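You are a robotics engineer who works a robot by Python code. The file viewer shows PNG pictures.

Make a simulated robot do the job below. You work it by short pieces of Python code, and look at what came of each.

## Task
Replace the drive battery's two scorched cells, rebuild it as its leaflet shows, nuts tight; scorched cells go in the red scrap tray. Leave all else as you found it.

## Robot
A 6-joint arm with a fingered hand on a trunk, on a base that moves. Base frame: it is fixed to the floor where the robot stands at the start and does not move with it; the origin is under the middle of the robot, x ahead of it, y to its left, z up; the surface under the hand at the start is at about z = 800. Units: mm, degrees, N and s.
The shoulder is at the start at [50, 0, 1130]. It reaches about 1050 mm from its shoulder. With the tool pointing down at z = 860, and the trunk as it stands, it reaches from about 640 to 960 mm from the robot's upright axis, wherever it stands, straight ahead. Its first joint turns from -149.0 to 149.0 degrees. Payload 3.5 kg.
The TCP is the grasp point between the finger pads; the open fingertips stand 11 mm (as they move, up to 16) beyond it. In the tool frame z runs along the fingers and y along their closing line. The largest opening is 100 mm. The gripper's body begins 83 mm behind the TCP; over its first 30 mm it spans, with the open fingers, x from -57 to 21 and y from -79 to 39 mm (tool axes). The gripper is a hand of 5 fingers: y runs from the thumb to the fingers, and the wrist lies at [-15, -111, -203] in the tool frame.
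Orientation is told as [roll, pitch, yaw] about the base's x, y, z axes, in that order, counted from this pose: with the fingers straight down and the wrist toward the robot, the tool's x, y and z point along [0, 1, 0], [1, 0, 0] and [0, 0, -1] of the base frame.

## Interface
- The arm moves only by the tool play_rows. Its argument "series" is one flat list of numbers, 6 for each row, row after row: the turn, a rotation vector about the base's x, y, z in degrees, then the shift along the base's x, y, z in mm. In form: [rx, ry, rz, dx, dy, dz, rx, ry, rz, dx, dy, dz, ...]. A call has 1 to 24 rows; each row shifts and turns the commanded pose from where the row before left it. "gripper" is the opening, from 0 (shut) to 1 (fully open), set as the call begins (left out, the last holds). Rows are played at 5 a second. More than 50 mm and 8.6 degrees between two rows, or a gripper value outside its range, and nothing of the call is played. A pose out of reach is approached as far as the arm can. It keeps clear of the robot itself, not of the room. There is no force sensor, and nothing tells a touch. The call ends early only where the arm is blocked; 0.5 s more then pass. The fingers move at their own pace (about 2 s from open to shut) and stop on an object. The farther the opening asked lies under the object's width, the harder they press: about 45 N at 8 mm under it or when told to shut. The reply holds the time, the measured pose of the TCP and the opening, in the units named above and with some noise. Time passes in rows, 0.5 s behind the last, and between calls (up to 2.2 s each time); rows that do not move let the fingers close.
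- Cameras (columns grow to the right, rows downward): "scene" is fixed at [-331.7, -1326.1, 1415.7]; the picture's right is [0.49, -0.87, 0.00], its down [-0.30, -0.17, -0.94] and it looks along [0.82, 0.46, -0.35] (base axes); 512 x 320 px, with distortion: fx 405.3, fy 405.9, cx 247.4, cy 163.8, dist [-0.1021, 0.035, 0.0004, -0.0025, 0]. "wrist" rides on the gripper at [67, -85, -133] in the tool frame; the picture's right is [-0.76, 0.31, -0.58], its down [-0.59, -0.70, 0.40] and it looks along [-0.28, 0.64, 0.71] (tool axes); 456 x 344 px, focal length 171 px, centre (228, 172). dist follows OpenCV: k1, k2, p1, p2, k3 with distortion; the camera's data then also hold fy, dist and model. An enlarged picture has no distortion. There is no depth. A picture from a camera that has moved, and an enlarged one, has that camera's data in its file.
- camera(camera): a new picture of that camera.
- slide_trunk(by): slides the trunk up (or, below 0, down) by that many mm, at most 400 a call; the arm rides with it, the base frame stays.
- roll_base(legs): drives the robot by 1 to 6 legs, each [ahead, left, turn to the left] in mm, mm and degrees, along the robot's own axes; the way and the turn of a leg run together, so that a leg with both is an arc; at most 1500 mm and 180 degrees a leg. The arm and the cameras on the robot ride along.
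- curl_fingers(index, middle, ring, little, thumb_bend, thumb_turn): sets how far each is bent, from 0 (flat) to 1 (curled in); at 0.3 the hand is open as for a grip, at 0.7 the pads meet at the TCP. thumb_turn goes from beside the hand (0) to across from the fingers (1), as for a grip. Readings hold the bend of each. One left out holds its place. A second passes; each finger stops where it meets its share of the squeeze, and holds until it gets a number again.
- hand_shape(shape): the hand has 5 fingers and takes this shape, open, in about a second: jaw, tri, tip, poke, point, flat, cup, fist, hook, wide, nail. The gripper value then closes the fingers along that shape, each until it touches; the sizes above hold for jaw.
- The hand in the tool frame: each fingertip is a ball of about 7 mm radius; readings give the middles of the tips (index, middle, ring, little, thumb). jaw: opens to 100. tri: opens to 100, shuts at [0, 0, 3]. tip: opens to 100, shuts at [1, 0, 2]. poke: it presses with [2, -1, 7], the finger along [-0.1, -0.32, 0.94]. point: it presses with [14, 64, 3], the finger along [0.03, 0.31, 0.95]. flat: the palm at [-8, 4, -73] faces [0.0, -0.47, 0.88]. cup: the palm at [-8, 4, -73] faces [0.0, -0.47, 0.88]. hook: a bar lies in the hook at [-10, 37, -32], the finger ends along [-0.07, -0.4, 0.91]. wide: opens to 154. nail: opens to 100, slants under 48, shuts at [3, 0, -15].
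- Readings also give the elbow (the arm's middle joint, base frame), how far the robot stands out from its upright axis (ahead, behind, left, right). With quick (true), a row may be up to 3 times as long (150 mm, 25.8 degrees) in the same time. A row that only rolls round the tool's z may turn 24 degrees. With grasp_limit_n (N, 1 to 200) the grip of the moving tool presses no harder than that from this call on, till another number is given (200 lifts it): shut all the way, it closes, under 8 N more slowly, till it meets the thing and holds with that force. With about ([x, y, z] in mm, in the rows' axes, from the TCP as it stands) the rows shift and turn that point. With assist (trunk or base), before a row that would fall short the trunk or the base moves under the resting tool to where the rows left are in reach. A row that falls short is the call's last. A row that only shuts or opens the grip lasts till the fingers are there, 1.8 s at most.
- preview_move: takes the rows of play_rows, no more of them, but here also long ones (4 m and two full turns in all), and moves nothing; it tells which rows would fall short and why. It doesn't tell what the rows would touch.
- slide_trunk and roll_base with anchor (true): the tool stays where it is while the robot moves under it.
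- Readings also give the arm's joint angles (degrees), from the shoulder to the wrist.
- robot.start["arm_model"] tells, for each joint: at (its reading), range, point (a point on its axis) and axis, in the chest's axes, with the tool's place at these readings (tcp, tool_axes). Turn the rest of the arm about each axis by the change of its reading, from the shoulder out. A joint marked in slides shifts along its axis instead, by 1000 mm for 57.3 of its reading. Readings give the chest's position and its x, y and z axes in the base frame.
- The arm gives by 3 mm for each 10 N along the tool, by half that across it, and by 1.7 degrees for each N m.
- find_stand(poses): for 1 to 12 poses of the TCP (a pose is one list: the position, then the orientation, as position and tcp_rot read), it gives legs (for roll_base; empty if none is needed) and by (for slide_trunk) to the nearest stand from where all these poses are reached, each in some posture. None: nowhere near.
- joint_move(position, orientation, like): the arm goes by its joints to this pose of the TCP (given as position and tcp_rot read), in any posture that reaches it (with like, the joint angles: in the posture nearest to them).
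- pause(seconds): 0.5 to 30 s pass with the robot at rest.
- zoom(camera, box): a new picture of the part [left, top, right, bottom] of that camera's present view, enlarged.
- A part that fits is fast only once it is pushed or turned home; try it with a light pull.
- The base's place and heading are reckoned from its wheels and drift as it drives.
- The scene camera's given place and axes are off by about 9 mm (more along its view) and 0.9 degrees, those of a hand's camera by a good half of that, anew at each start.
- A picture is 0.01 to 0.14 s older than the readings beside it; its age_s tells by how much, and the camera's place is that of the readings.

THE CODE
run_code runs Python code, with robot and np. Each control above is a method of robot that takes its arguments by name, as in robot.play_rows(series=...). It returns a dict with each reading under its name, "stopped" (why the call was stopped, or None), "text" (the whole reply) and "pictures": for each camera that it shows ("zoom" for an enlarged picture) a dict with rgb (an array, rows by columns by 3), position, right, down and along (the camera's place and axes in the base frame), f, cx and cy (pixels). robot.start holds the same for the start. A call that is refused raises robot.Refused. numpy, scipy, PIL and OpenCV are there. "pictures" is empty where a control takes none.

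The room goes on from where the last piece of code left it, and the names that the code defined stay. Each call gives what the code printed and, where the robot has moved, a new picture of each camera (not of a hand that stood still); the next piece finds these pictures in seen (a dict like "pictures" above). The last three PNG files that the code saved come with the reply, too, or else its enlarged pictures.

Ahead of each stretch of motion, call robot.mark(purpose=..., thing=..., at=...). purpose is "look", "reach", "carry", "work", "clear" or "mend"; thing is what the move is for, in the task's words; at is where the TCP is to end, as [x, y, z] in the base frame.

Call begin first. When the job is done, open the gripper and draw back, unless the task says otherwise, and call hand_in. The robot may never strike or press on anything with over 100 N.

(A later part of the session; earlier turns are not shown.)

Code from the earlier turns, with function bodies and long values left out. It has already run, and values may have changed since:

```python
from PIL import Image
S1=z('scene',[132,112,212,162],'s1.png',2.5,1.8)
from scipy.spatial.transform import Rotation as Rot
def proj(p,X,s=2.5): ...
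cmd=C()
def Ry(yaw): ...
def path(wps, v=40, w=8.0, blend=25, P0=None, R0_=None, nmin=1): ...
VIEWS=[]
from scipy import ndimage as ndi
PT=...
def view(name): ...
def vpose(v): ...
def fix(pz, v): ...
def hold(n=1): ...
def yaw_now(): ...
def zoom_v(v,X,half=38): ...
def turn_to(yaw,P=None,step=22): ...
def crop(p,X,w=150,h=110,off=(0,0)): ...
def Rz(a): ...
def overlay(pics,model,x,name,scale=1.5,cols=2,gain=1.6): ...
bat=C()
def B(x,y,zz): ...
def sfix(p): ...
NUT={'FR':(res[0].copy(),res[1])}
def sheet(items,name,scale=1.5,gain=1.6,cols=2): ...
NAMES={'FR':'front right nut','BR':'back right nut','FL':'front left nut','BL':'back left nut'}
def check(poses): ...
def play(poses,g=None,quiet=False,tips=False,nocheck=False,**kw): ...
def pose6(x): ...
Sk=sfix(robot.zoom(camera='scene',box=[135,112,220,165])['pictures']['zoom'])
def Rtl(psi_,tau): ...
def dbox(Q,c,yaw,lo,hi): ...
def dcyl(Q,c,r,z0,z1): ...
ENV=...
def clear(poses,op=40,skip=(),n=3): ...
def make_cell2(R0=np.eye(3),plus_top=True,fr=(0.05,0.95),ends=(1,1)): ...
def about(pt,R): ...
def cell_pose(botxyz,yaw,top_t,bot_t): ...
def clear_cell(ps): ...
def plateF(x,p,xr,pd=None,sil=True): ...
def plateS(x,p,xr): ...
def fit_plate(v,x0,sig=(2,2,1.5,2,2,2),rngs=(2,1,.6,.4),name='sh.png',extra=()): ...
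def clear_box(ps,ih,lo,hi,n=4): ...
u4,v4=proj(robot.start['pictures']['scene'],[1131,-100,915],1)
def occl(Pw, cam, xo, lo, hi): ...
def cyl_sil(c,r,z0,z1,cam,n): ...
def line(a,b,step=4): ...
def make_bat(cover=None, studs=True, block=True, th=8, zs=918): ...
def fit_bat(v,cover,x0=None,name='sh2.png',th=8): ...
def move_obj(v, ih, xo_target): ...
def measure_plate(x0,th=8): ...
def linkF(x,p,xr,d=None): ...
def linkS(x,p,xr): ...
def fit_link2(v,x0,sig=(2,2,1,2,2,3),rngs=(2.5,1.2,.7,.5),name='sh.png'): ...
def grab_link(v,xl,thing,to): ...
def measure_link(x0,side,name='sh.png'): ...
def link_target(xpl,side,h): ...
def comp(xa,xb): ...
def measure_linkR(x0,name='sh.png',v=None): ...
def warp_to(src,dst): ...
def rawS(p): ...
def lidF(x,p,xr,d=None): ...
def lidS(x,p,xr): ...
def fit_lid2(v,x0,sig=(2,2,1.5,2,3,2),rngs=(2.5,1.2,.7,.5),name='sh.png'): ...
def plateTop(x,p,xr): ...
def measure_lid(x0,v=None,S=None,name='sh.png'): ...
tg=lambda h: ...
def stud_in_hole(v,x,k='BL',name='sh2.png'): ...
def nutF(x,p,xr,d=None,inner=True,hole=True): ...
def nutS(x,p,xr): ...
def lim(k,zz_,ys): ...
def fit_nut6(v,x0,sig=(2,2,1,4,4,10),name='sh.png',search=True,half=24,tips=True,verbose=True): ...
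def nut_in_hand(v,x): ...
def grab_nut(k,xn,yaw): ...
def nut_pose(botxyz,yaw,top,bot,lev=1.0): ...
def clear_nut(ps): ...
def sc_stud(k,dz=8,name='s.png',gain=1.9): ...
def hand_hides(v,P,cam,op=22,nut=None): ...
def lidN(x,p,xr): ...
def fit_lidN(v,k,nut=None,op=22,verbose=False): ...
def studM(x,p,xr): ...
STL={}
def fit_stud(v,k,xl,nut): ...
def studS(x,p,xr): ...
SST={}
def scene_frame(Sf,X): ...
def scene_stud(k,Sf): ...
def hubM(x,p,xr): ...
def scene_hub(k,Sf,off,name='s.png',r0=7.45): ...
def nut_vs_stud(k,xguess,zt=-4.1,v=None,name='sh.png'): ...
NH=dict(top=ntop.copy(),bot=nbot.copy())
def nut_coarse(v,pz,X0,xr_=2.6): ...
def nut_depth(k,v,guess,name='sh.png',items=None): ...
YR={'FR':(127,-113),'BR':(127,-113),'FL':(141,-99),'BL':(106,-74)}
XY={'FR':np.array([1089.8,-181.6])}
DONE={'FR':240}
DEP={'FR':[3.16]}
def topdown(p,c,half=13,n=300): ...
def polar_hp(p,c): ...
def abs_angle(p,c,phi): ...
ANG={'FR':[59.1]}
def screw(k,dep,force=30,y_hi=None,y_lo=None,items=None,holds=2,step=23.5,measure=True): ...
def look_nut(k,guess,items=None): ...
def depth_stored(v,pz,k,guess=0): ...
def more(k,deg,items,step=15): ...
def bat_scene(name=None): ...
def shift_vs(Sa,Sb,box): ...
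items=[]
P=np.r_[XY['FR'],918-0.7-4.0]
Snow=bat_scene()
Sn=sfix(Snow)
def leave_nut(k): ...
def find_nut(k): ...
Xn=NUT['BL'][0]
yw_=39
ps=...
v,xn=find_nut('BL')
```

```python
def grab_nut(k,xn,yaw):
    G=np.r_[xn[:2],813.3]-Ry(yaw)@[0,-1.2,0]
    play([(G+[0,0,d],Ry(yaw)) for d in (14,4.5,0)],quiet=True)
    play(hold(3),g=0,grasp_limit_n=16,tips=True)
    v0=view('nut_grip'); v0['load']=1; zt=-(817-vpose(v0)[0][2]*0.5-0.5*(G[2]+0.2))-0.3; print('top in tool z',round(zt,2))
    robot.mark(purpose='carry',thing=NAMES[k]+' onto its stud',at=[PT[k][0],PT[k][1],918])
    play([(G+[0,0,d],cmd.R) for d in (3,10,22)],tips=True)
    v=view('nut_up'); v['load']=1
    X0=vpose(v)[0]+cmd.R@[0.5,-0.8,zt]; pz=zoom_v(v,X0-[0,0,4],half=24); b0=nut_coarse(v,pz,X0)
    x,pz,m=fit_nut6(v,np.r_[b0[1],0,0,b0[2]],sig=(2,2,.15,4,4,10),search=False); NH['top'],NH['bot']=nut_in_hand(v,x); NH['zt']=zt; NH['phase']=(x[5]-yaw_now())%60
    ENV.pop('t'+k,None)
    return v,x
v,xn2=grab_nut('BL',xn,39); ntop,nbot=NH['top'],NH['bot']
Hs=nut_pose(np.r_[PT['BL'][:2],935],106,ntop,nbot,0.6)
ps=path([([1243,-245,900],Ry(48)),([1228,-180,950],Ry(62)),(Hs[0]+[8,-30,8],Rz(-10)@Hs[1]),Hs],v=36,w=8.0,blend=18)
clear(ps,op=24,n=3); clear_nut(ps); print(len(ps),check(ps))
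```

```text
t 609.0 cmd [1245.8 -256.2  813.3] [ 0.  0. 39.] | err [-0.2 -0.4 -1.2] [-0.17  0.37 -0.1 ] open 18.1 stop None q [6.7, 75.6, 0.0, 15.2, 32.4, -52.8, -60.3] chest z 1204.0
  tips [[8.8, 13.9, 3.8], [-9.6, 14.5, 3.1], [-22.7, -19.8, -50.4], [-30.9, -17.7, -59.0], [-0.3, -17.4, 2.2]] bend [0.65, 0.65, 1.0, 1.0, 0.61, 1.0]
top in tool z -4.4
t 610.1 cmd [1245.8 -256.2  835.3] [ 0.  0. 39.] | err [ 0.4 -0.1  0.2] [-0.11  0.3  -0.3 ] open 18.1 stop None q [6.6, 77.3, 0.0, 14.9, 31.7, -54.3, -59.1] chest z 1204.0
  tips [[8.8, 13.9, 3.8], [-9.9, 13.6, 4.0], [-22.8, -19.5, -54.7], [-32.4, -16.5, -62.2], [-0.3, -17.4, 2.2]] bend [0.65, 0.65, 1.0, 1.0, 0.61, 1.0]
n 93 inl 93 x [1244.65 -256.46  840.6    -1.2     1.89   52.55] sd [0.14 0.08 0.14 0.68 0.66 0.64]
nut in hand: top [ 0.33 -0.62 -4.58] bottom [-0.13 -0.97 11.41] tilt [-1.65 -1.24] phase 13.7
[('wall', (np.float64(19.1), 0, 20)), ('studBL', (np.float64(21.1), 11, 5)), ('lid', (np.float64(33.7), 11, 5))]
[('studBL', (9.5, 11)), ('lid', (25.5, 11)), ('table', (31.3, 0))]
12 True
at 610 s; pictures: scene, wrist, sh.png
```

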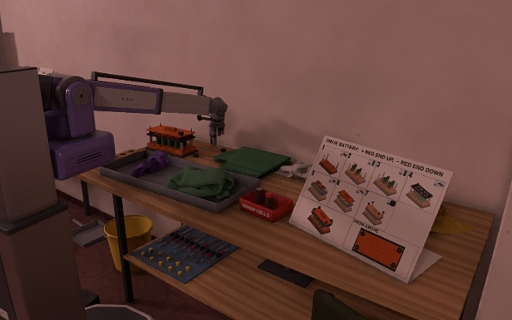

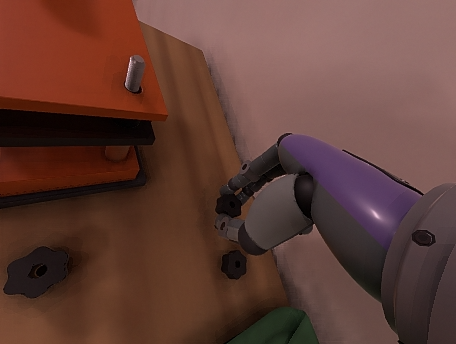

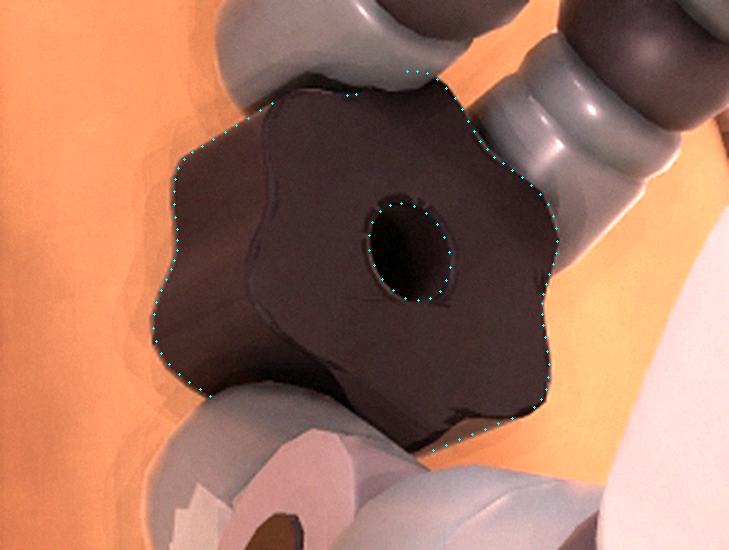

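```python
LIDX=np.array([1132.2,-84.1,901.6,0,0,-3.8])
def hover_measure(k):
    v=view('nut_hover'); v['load']=1; P_,R_=vpose(v); zt=NH['zt']
    X0=P_+R_@np.r_[NH['top'][:2],zt]; pz=zoom_v(v,X0-[0,0,4],half=24); b0=nut_coarse(v,pz,X0,xr_=2.0)
    x,pz,m=fit_nut6(v,np.r_[b0[1],0,0,b0[2]],sig=(2,2,.1,3,3,10),name=None,search=False,verbose=False); NH['top'],NH['bot']=nut_in_hand(v,x)
    xl,pics,ml=fit_lidN(v,k,x,verbose=True); xst,pzs_=fit_stud(v,k,xl,x)
    R,t=pose6(x); off=t-R[:,2]*16-xst; print('nut tilt',x[3:5],'hub underside vs stud tip',off)
    Sf=sc_stud(k,12,name=None); scene_stud(k,Sf); xh,d,l=scene_hub(k,Sf,off)
    overlay([pz]+pics[:4]+[pzs_],lambda _,p,__:(np.r_[m(x,p,x)[0],ml(xl,p,xl)[0],studM(xst,p,xst)[0]],None),None,'sh.png',scale=0.85,cols=3,gain=1.8)
    return v,x,off,xh,l,xst
play(ps,tips=True)
v,xn3,off,xh,l_,xst=hover_measure('BL')
```

```text
t 613.0 cmd [1173.3   14.5  946.4] [  1.   -0.7 106. ] | err [-1.5 -1.5 -1.3] [-0.17  0.07 -0.09] open 18.0 stop None q [-12.0, 86.0, 0.0, 17.6, 37.5, -90.1, -95.0] chest z 1204.0
  tips [[8.8, 13.9, 3.8], [-9.9, 13.6, 4.0], [-22.8, -19.5, -54.7], [-32.4, -16.5, -62.2], [-0.3, -17.4, 2.2]] bend [0.65, 0.65, 1.0, 1.0, 0.61, 1.0]
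nut in hand: top [ 0.25 -0.44 -4.47] bottom [-0.15 -0.76 11.52] tilt [-1.43 -1.14] phase 14.0
n 197 inl 196 x [1132.42  -83.96  902.15    0.04   -0.     -3.57] sd [0.09 0.1  0.19 0.14 0.13 0.05]
stud [1174.06   14.67  918.51] circle [1176.13   11.6   918.51] 1.6 in lid frame [-0.59  1.04 16.3 ]
nut tilt [-0.46 -0.52] hub underside vs stud tip [-2.47 -2.89 15.56]
scene stud [-0.58 -0.87] [0.06 0.18]
scene: hub lateral -0.2 height 16.96 score 0.8 | wrist lateral 0.5 height 15.56
at 613 s; pictures: scene, wrist, s.png, sh.png
```

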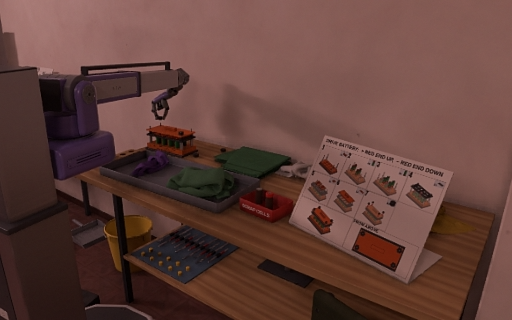

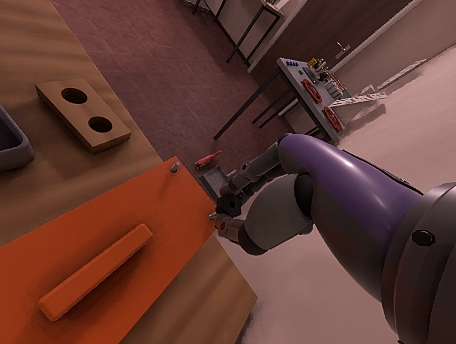

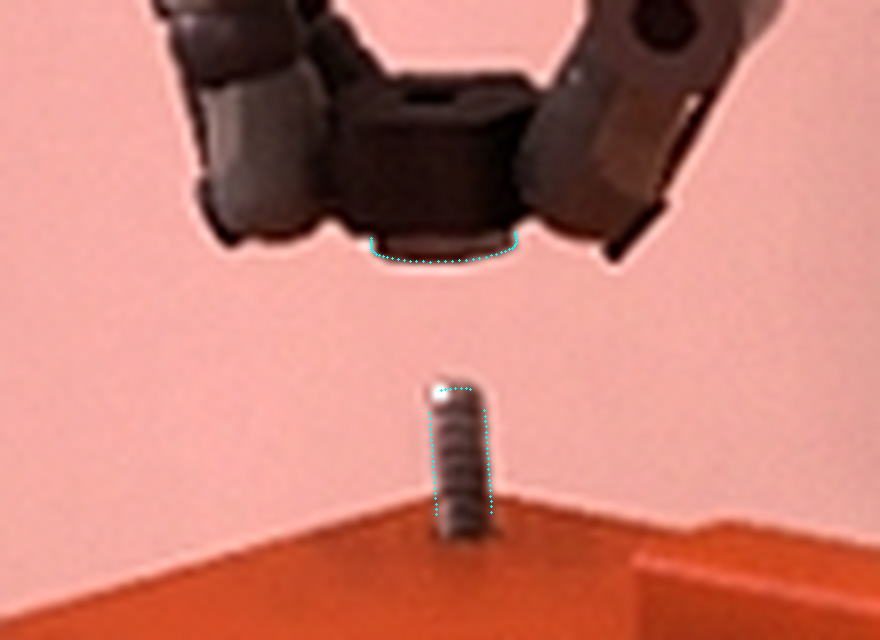

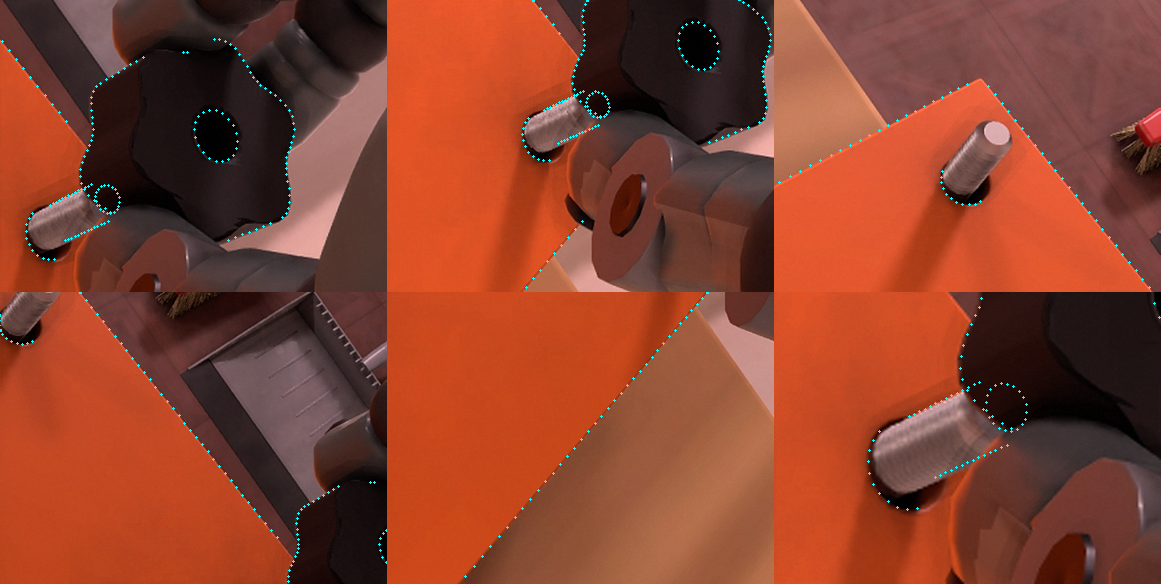

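```python
xl,pics,ml=fit_lidN(v,'BL',xn3); xfl,pzf=fit_stud(v,'FL',xl,xn3)
xb2_=xfl+Rz(bat.yaw)@[72,0,0]; print('BL from FL',xb2_,'direct',xst)
cam=fix(v['pic'],v)['position']; rd=(xst-cam)*[1,1,0]; rd/=np.linalg.norm(rd)
xst2=xst+rd*((xb2_-xst)@rd); R,t=pose6(xl); STL['BL']=R.T@(xst2-t); print(xst2,STL['BL'])
R,t=pose6(xn3); off=t-R[:,2]*16-xst2; print('off',off,'lateral',off@l_)
overlay([pzf],lambda _,p,__:(studM(xfl,p,xfl)[0],None),None,'sh.png',scale=1.5,gain=1.6)
```

```text
stud [1101.9    17.93  918.51] circle [1101.82   17.93  918.51] 10.1 in lid frame [-0.81 -0.2  16.3 ]
BL from FL [1173.77   13.52  918.51] direct [1174.06   14.67  918.51]
[1173.62   13.58  918.51] [35.04 99.92 16.3 ]
off [-2.03 -1.8  15.56] lateral -0.016025805937492896
at 613 s; pictures: sh.png
```

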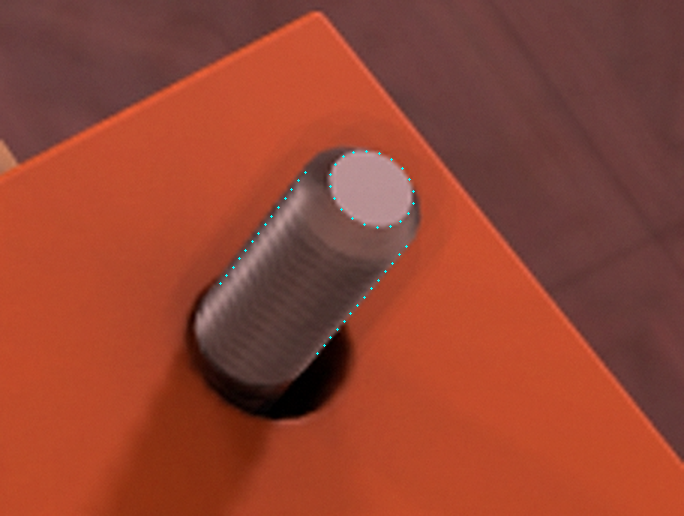

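```python
def nut_vs_stud(k,name='sh.png'):
    v=view('nut_m'); v['load']=1
    P_,R_=vpose(v); zt=NH['zt']
    X0=P_+R_@np.r_[NH['top'][:2],zt]; pz=zoom_v(v,X0-[0,0,4],half=24); b0=nut_coarse(v,pz,X0,xr_=2.0)
    x,pz,m=fit_nut6(v,np.r_[b0[1],0,0,b0[2]],sig=(2,2,.1,3,3,10),name=None,search=False,verbose=False); NH['top'],NH['bot']=nut_in_hand(v,x)
    xl,pics,ml=fit_lidN(v,k,x); R,t=pose6(xl); st=t+R@STL[k]; Rn,tn=pose6(x); off=tn-Rn[:,2]*16-st
    Sf=sc_stud(k,4,name=None); d,l=scene_frame(Sf,PT[k])
    print('nut tilt',x[3:5],'phi',round(x[5]%60,1),'lid',xl,'hub underside vs stud tip',off,'lateral',round(off@l,2))
    X=SST[k]+off; overlay([crop(Sf,X,110,80)],lambda _,p,__:(np.r_[hubM(np.r_[X,7.45],p,np.r_[X,7.45])[0][::2],studS(SST[k],p,SST[k])[0][::2]],None),None,'s.png',scale=8,gain=1.9)
    if name: overlay([pz]+pics[:2],lambda _,p,__:(np.r_[m(x,p,x)[0],ml(xl,p,xl)[0]],None),None,name,scale=0.9,cols=3,gain=2.0)
    return v,x,off
play([(cmd.P+[1.6,1.4,-6.5],cmd.R),(cmd.P+[1.7,1.5,-11.5],cmd.R),(cmd.P+[1.7,1.5,-13.6],cmd.R)])
v,xn4,off=nut_vs_stud('BL')
```

```text
t 614.8 cmd [1175.    16.   932.8] [  1.   -0.7 106. ] | err [-0.5 -1.5 -0.1] [-0.07  0.09 -0.09] open 17.6 stop None q [-12.0, 85.1, 0.0, 17.9, 37.6, -89.4, -95.5] chest z 1204.0
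nut in hand: top [-0.35 -0.68 -4.49] bottom [-0.79 -0.91 11.5 ] tilt [-1.57 -0.85] phase 15.3
nut tilt [-0.   -0.51] phi 1.3 lid [1132.9   -83.86  902.01   -0.03   -0.01   -3.62] hub underside vs stud tip [ 1.15 -0.16  3.51] lateral 0.89
at 615 s; pictures: scene, wrist, s.png, sh.png
```

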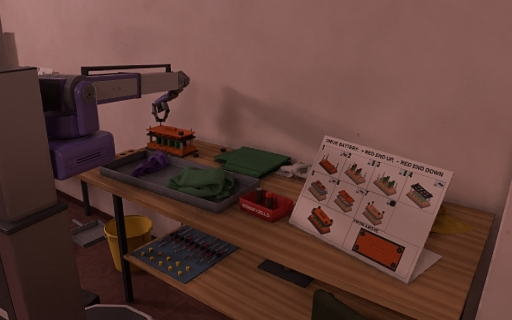

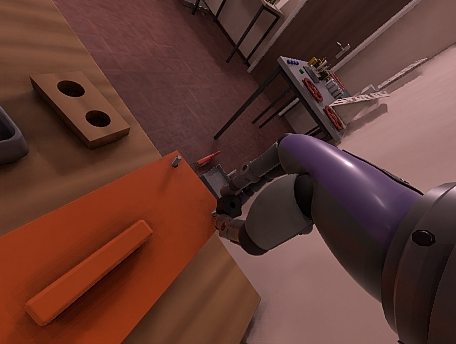

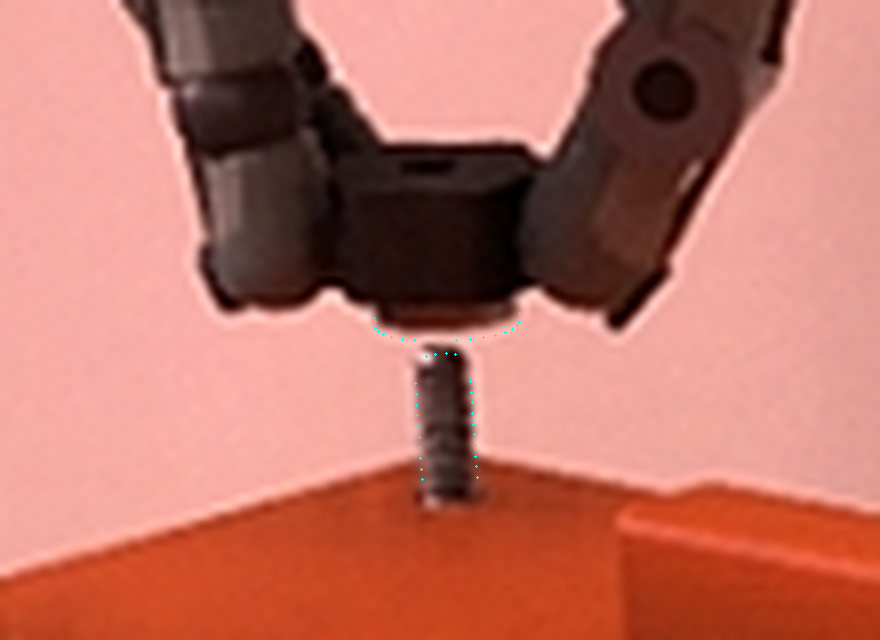

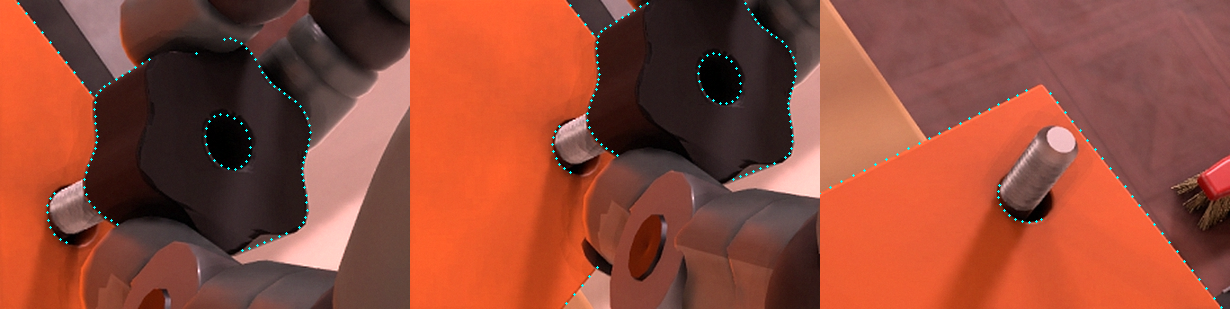

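```python
play([(cmd.P+[-1.0,0.1,-d],cmd.R) for d in (1.8,3.4,5.4,8)],tips=True)
v,xn5,off=nut_vs_stud('BL')
```

```text
t 616.0 cmd [1174.    16.1  924.8] [  1.   -0.7 106. ] | err [-0.5 -1.5  0.7] [-0.07  0.09 -0.09] open 17.6 stop None q [-12.0, 84.5, 0.0, 17.9, 37.6, -88.9, -95.8] chest z 1204.0
  tips [[7.7, 14.1, 3.7], [-9.9, 13.6, 4.0], [-22.8, -19.5, -54.7], [-32.4, -16.5, -62.2], [-0.9, -18.0, 1.7]] bend [0.65, 0.65, 1.0, 1.0, 0.61, 1.0]
nut in hand: top [-0.38 -0.66 -4.47] bottom [-0.65 -0.79 11.53] tilt [-0.99 -0.46] phase 15.8
nut tilt [0.18 0.13] phi 1.7 lid [1132.52  -83.51  902.29   -0.12   -0.13   -3.66] hub underside vs stud tip [ 0.28  0.28 -4.24] lateral -0.02
at 616 s; pictures: scene, wrist, s.png, sh.png
```

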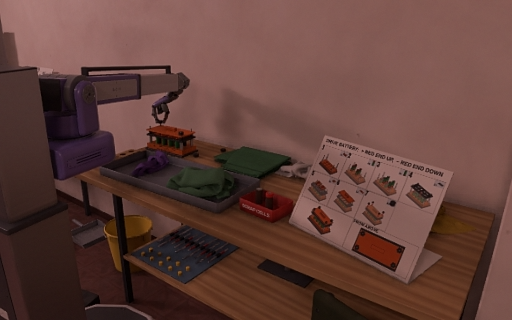

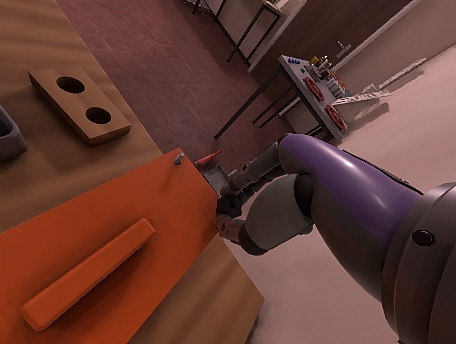

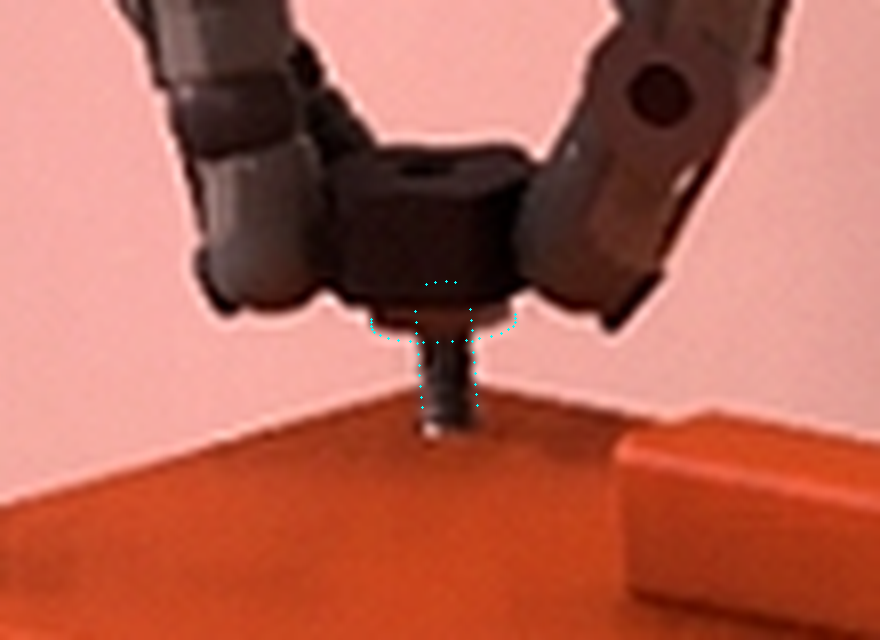

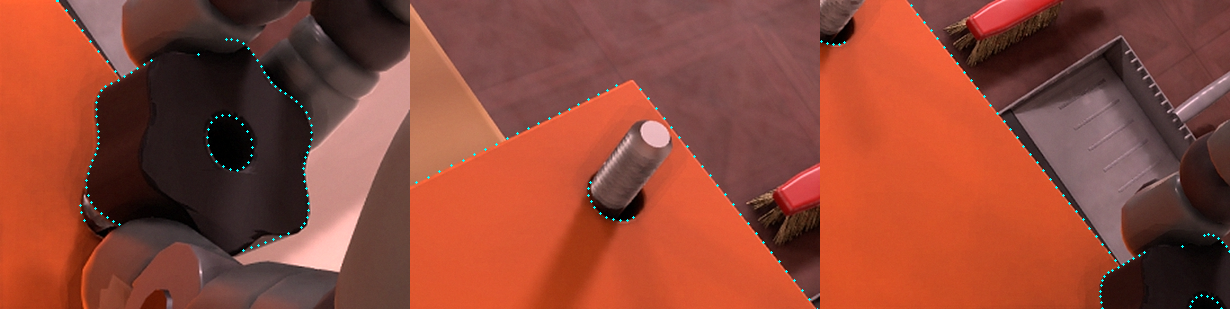

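```python
YR['BL']=(115,-85); XY['BL']=np.array([1174.0,14.2])
def start_nut(k,off,y0_):
    robot.mark(purpose='work',thing=NAMES[k]+', screwed on',at=[XY[k][0],XY[k][1],914])
    P0=cmd.P.copy(); Pe=np.r_[0.7*XY[k]+0.3*P0[:2],P0[2]-(11.95+off[2])-1.1]; R0_c=cmd.R.copy(); rv=Rot.from_matrix(Ry(y0_)@R0_c.T).as_rotvec()
    play([(P0+(Pe-P0)*f,Rot.from_rotvec(rv*f).as_matrix()@R0_c) for f in (0.3,0.65,0.9,1.0)],tips=True)
    it=[]; ANG[k]=[]; DEP[k]=[]
    v,x,off=nut_vs_stud(k,name=None)
    ph=zoom_v(v,x[:3],half=10); a,s=abs_angle(ph,x[:3],x[5]%60); ANG[k].append(a); print('  angle',round(a,1),s)
    ps=[(cmd.P.copy(),Rz(-10)@cmd.R)]; Rk=cmd.R; cmd.R=ps[-1][1]; ps+=turn_to(YR[k][1],None,step=23.5); cmd.R=Rk
    clear(ps,op=24,n=3,skip=('stud'+k,))
    play(ps,tips=True); DONE[k]=y0_-YR[k][1]
    d,tn=look_nut(k,4.05-DONE[k]/360,it); sheet(it,'sh.png',scale=0.9,gain=1.6,cols=3); return d,tn
d,tn=start_nut('BL',off,106)
```

```text
t 617.0 cmd [1174.    14.8  916. ] [  0.   0. 106.] | err [-0.6  0.4  1.4] [-0.16 -0.15 -0.2 ] open 16.9 stop None q [-12.2, 84.1, 0.0, 17.6, 36.8, -87.3, -96.6] chest z 1204.1
  tips [[7.7, 14.1, 3.7], [-7.4, 14.2, 4.1], [-22.8, -19.5, -54.7], [-32.4, -16.5, -62.2], [-0.9, -18.0, 1.7]] bend [0.64, 0.64, 1.0, 1.0, 0.61, 1.0]
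nut in hand: top [-0.   -0.86 -4.45] bottom [ 0.   -0.62 11.55] tilt [0.01 0.86] phase 17.1
nut tilt [0.68 0.02] phi 3.0 lid [1131.69  -82.41  901.92   -0.16   -0.02   -3.69] hub underside vs stud tip [ -0.06  -0.18 -11.83] lateral 0.09
  angle 243.0 [ 0.12  0.16 -0.17 -0.18  1.   -0.11]
[('lid', (np.float64(3.5), 0, 5)), ('plate', (np.float64(25.0), 0, 5)), ('studFL', (np.float64(30.6), 5, 7))]
t 620.1 cmd [1174.    14.8  916. ] [  0.   0. -85.] | err [-0.2 -1.2  0.9] [0.18 0.22 0.2 ] open 17.1 stop None q [-28.3, 84.1, 0.0, 18.1, -33.8, -98.8, 112.2] chest z 1204.1
  tips [[7.7, 14.1, 3.7], [-10.2, 14.2, 2.8], [-22.8, -19.5, -54.7], [-32.4, -16.5, -62.2], [0.9, -18.3, 3.2]] bend [0.64, 0.65, 1.0, 1.0, 0.62, 1.0]
BL top over tip 3.2 (side 0 score 1.03 ) phi 46.7 centre [1173.62   14.7   921.65] coarse 0.264
  angle 46.7 [ 1.   -0.17 -0.13  0.16 -0.02  0.02] nut turned 196.2
at 620 s; pictures: scene, wrist, s.png, sh.png
```

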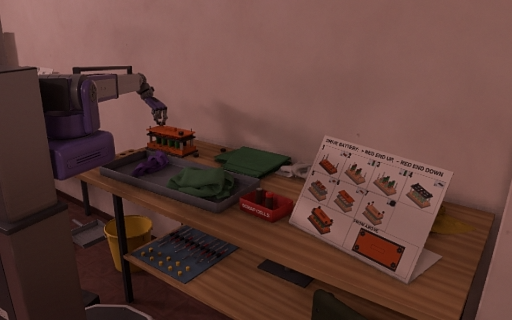

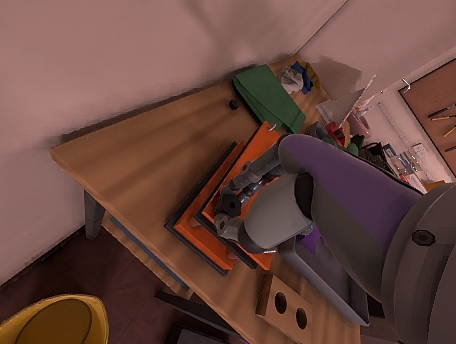

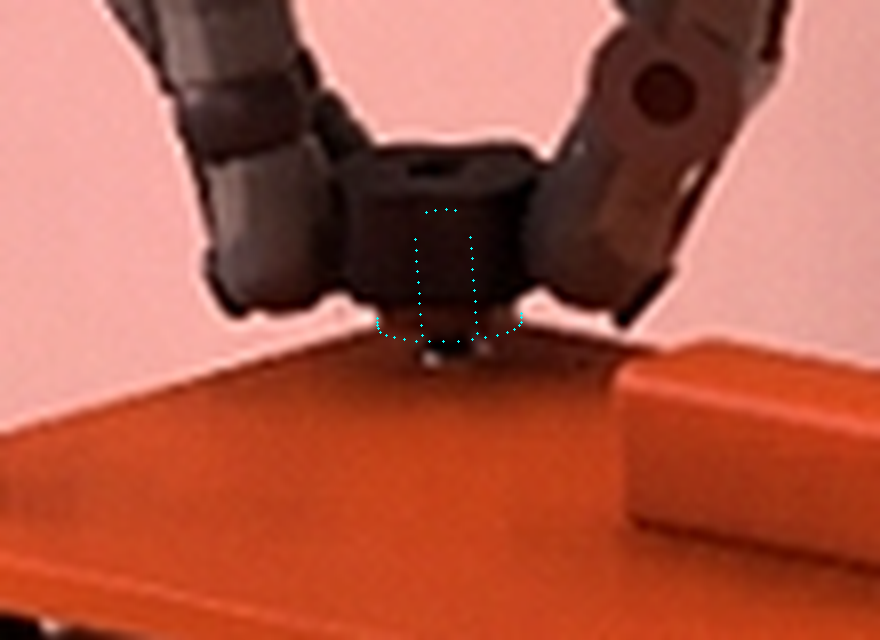

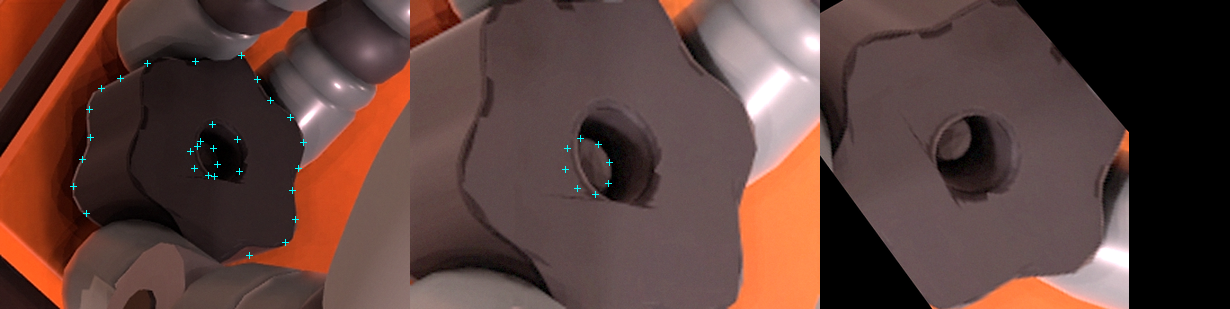

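```python
CUM={'BL':196.2}
def run_down(k,items,nmax=8,force=28):
    for i in range(nmax):
        dep=3.78-CUM[k]/360; span=YR[k][0]-YR[k][1]
        if CUM[k]+span>1500: break
        it=[]; d,tn=screw(k,dep,force=force,items=it); CUM[k]+=tn; items+=it[1:2]
        print('  total',round(CUM[k]),'expected depth',round(3.78-CUM[k]/360,2))
        if tn<span-70 or abs(d-(3.78-CUM[k]/360))>0.45: print('irregular'); break
items=[]; run_down('BL',items); sheet(items,'sh.png',scale=0.8,gain=1.6,cols=3)
```

```text
tips [[8.7, 15.4, 4.0], [-10.4, 12.9, 3.4], [-2.1, -16.2, 2.6]] err [-1.  -0.2 -1.8] yaw -85.0 hand turned 200
BL top over tip 2.68 (side 0.1 score 1.16 ) phi 34.7 centre [1173.28   14.09  920.81] coarse 0.263
  angle 214.7 [ 0.76 -0.24 -0.02  1.    0.24  0.41] nut turned 192.0
  total 388 expected depth 2.7
  tips [[8.9, 15.6, 4.0], [-9.0, 14.4, 2.6], [-0.1, -16.1, 1.8]] err [-0.8 -0.7 -1.2] yaw -84.9 hand turned 200
BL top over tip 2.07 (side 0.1 score 1.22 ) phi 17.1 centre [1173.62   13.29  920.28] coarse 0.248
  angle 17.1 [ 1.   -0.05 -0.09  0.03  0.    0.07] nut turned 197.6
  total 586 expected depth 2.15
  tips [[7.2, 16.7, 3.3], [-9.1, 13.7, 2.8], [-2.4, -15.8, 2.8]] err [-3.7  0.6 -1.5] yaw -84.9 hand turned 200
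BL top over tip 1.64 (side 0 score 1.28 ) phi 11.5 centre [1173.85   14.37  919.73] coarse 0.259
  angle 191.5 [ 0.33  0.19 -0.01  1.    0.4   0.09] nut turned 185.5
  total 771 expected depth 1.64
  tips [[12.9, 15.2, 3.1], [-11.8, 10.9, 1.8], [0.5, -15.9, 2.5]] err [-2.9  1.3 -1. ] yaw -84.7 hand turned 200
BL top over tip 0.96 (side 0.1 score 1.28 ) phi 56.6 centre [1173.36   14.66  919.21] coarse 0.288
  angle 356.6 [ 0.12  0.11 -0.17  0.11  0.17  1.  ] nut turned 194.9
  total 966 expected depth 1.1
  tips [[12.4, 11.3, 2.5], [-11.2, 14.0, 3.1], [-0.6, -14.4, 2.1]] err [ 0.2  1.  -1.1] yaw -84.8 hand turned 200
BL top over tip 0.6 (side 0.1 score 1.22 ) phi 44.8 centre [1173.23   14.31  918.67] coarse 0.272
  angle 164.8 [0.51 0.08 1.   0.5  0.31 0.17] nut turned 191.8
  total 1158 expected depth 0.56
  tips [[8.8, 14.9, 3.6], [-9.1, 14.5, 2.9], [-6.6, -10.7, 3.1]] err [-1.   0.9 -0.2] yaw -84.6 hand turned 200
BL top over tip -0.16 (side 0 score 1.14 ) phi 45.9 centre [1173.68   14.55  918.14] coarse 0.271
  angle 345.9 [ 0.57  0.28 -0.51 -0.04  0.77  1.  ] nut turned 178.9
  total 1337 expected depth 0.07
at 664 s; pictures: scene, wrist, sh.png
```

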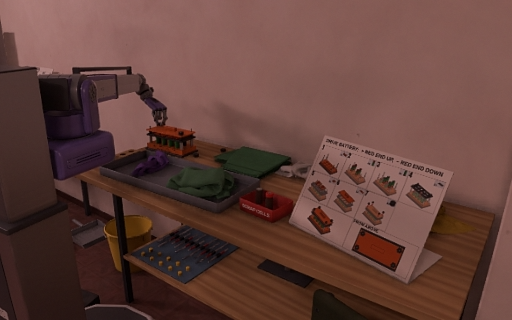

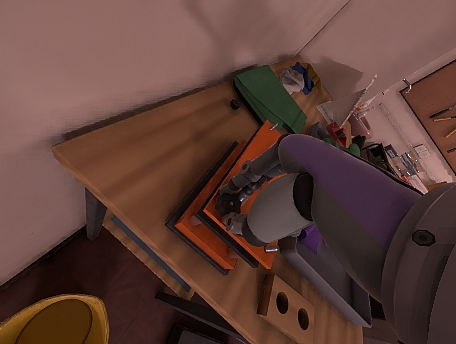

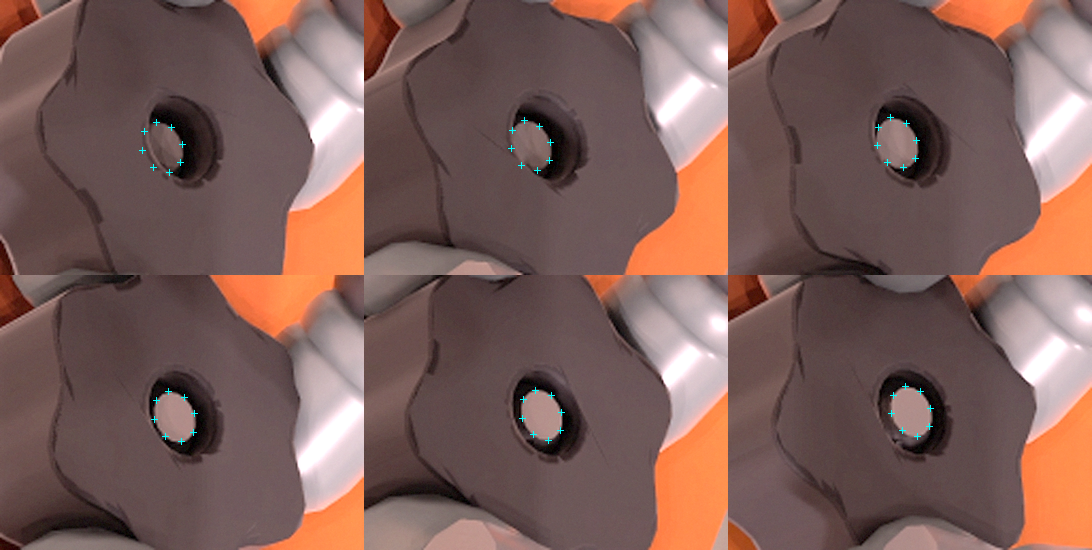

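```python
def tighten(k,items,first,hi=None):
    hi=YR[k][0] if hi is None else hi
    d,tn=screw(k,-0.1,force=200,y_hi=hi,y_lo=hi-first,items=items,step=20); CUM[k]+=tn; lag=first-tn; print('  total',round(CUM[k]),'lag',round(lag))
    while lag<28 and yaw_now()-12>=YR[k][1]-8:
        st=min(20 if lag<10 else 12,yaw_now()-(YR[k][1]-8)); d,tn=more(k,st,items,step=10); CUM[k]+=tn; lag+=st-tn; print('  total',round(CUM[k]),'lag',round(lag))
    return lag
items=[]; lag=tighten('BL',items,40)
sheet([it for i,it in enumerate(items) if i%3==0][-8:],'sh.png',scale=0.65,gain=2.2,cols=4)
```

```text
tips [[8.5, 17.3, 3.6], [-7.5, 19.3, 4.5], [-6.3, -17.3, 4.4]] err [-1.1 -1.2  1.8] yaw 75.2 hand turned 40
BL top over tip -0.08 (side 0 score 1.18 ) phi 41.3 centre [1173.84   14.51  917.93] coarse 0.29
  angle 341.3 [-0.08  0.03  0.11 -0.02 -0.02  1.  ] nut turned 4.7
  total 1342 lag 35
at 670 s; pictures: scene, wrist, sh.png
```

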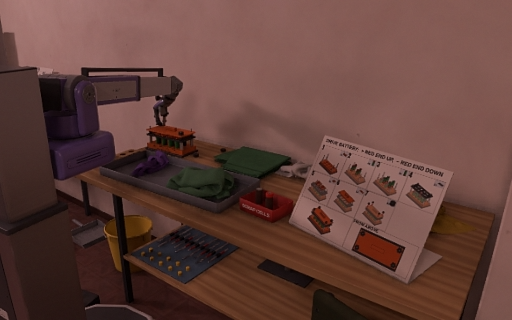

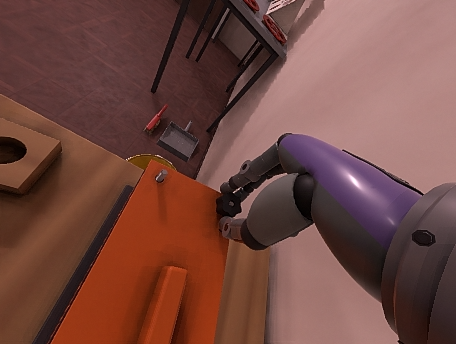

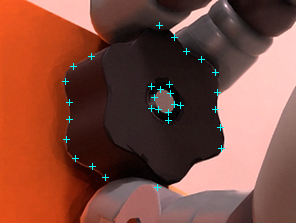

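```python
print(cmd.r['text'])
for n in ('S0','S1','S2','S3','S4','S5','S1f','Sb','Sc','Sd','Sg'):
    p=globals().get(n)
    if isinstance(p,dict) and 'f' in p:
        uv=proj(p,np.array([B(0,0,900)]),1)[0]; print(n,round(p['f']),np.asarray(p['rgb']).shape,uv.round(),np.array(p['position']).round(1))
Snow=robot.zoom(camera='scene',box=[u4-42,v4-22,u4+42,v4+30])['pictures']['zoom']
Image.fromarray(np.clip(np.asarray(Snow['rgb'])[70:230,80:430]*1.9,0,255).astype('uint8')).resize((1400,640),Image.LANCZOS).save('s.png')
```

```text
time_s: 669.8
position: [1172.9, 13.0, 915.3]
tcp_rot: [-0.2, 0.4, 75.2]
opening: 13.2
shape: tri
bend: [0.6, 0.61, 0.93, 0.96, 0.66, 1.0]
fingertips: [[8.5, 17.3, 3.6], [-7.5, 19.3, 4.5], [-24.8, -16.8, -41.0], [-34.2, -15.3, -48.6], [-6.3, -17.3, 4.4]]
joint angles: [-12.5, 83.5, 0.0, 14.3, 34.6, -68.6, -71.6]
elbow: [1060.9, -120.2, 1131.4]
joints allow a turn about the tool's z of: [170.0, -40.0]
trunk travel left (down, up): [-700.0, 10.0]
robot x, y, heading: [396.3, -254.5, -0.1]
stands out: [838.0, 347.0, 319.0, 318.0]
chest position: [400.8, -251.7, 1202.5]
chest axes: [[1.0, -0.0013, -0.0006], [0.0013, 1.0, -0.0006], [0.0006, 0.0006, 1.0]]
S0 2417 (100, 120, 3) [-2. 44.] [ -331.7 -1326.1  1415.7]
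S1 2565 (320, 512, 3) [244. 103.] [ -331.7 -1326.1  1415.7]
S2 783 (320, 512, 3) [220.  56.] [ -331.7 -1326.1  1415.7]
S3 777 (320, 512, 3) [345. -62.] [ -331.7 -1326.1  1415.7]
S4 445 (320, 512, 3) [225. 101.] [ -331.7 -1326.1  1415.7]
S5 1492 (320, 512, 3) [109. 367.] [ -331.7 -1326.1  1415.7]
S1f 2565 (320, 512, 3) [248. 121.] [ -332.3 -1334.1  1418.4]
Sb 1841 (320, 512, 3) [179. 141.] [ -332.3 -1334.1  1418.4]
Sc 2181 (320, 512, 3) [-187.  -22.] [ -332.3 -1334.1  1418.4]
Sd 2420 (320, 512, 3) [215. 126.] [ -332.3 -1334.1  1418.4]
Sg 2390 (320, 512, 3) [455.  98.] [ -332.3 -1334.1  1418.4]
at 670 s; pictures: s.png
```

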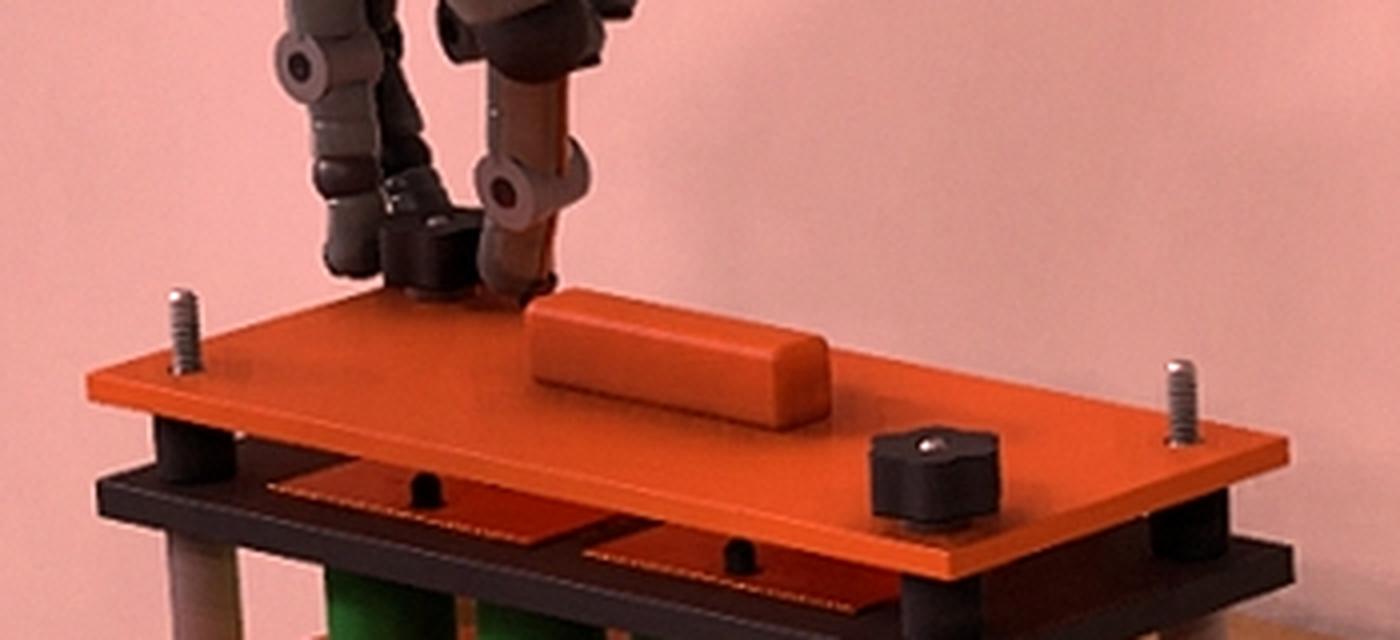

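```python
def avg_scene(box,n=6):
    ps_=[robot.zoom(camera='scene',box=box)['pictures']['zoom'] for _ in range(n)]; p=dict(ps_[0]); p['rgb']=np.mean([np.asarray(q['rgb']).astype('float32') for q in ps_],0); return p
Sa=avg_scene([u4-42,v4-22,u4+42,v4+30]); Saf=sfix(Sa)
S1w=dict(Saf); S1w['rgb']=warp_to(dict(S1,rgb=np.asarray(S1['rgb']).astype('float32')),Sa)
def edge_pos(p,a,b,rng=2.5,ch=None):
    # mean offset (mm, upward) of the strongest edge near the segment a-b
    f=np.linspace(0,1,40)[:,None]; P=np.array(a)+(np.array(b)-np.array(a))*f; dz=np.arange(-rng,rng+.01,.05)
    uv=proj(p,P[:,None]+np.array([0,0,1.])*dz[None,:,None],1); img=np.asarray(p['rgb']).astype(float)
    prof=np.stack([ndi.map_coordinates(img[...,c],[uv[...,1],uv[...,0]],order=3).mean(0) for c in range(3)],-1)
    g=np.linalg.norm(np.gradient(ndi.gaussian_filter1d(prof,3,axis=0),axis=0),axis=1); j=np.argmax(g); w=np.clip(g-0.5*g[j],0,None)*(np.abs(dz-dz[j])<1.2); return (w*dz).sum()/w.sum()
segs={'lid front bottom L':(B(-50,112,896),B(-50,75,896)),'lid front bottom M':(B(-50,-5,896),B(-50,-30,896)),'lid front bottom R':(B(-50,-92,896),B(-50,-112,896)),
'lid right bottom F':(B(-45,-115,896),B(-25,-115,896)),'lid right bottom B':(B(20,-115,896),B(45,-115,896)),'lid back top R':(B(50,-45,901.7),B(50,-70,901.7)),'lid left top F':(B(-22,115,901.7),B(5,115,901.7)),
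'plate front top L':(B(-50,110,880.3),B(-50,60,880.3)),'plate front bottom L':(B(-50,112,872.3),B(-50,102,872.3)),'plate front bottom M':(B(-50,45,872.3),B(-50,-60,872.3)),'plate right bottom':(B(5,-115,872.3),B(48,-115,872.3)),'block left top':(B(-47,115,832),B(-38,115,832)),'block right top':(B(-20,-115,832),B(40,-115,832)),'block front top':(B(-50,80,832),B(-50,-80,832))}
for k_,(a,b) in segs.items(): e0=edge_pos(S1w,a,b,2.2); e1=edge_pos(Saf,a,b,2.2); print(k_.ljust(22),round(e0,2),round(e1,2),'diff',round(e1-e0,2))
im=np.concatenate([S1w['rgb'][90:230,80:430],Saf['rgb'][90:230,80:430]],0)*1.9
Image.fromarray(np.clip(im,0,255).astype('uint8')).resize((1225,980),Image.LANCZOS).save('cmp.png')
```

```text
lid front bottom L     0.23 0.44 diff 0.21
lid front bottom M     0.33 0.5 diff 0.17
lid front bottom R     0.3 0.45 diff 0.15
lid right bottom F     0.12 0.44 diff 0.32
lid right bottom B     0.13 0.65 diff 0.52
lid back top R         0.06 0.36 diff 0.3
lid left top F         0.32 0.73 diff 0.41
plate front top L      -0.08 -0.26 diff -0.19
plate front bottom L   -0.13 -0.19 diff -0.06
plate front bottom M   -0.05 -0.19 diff -0.14
plate right bottom     -0.24 -0.26 diff -0.02
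block left top         0.36 0.55 diff 0.19
block right top        0.34 0.59 diff 0.25
block front top        0.46 0.55 diff 0.09
at 670 s; pictures: cmp.png
```

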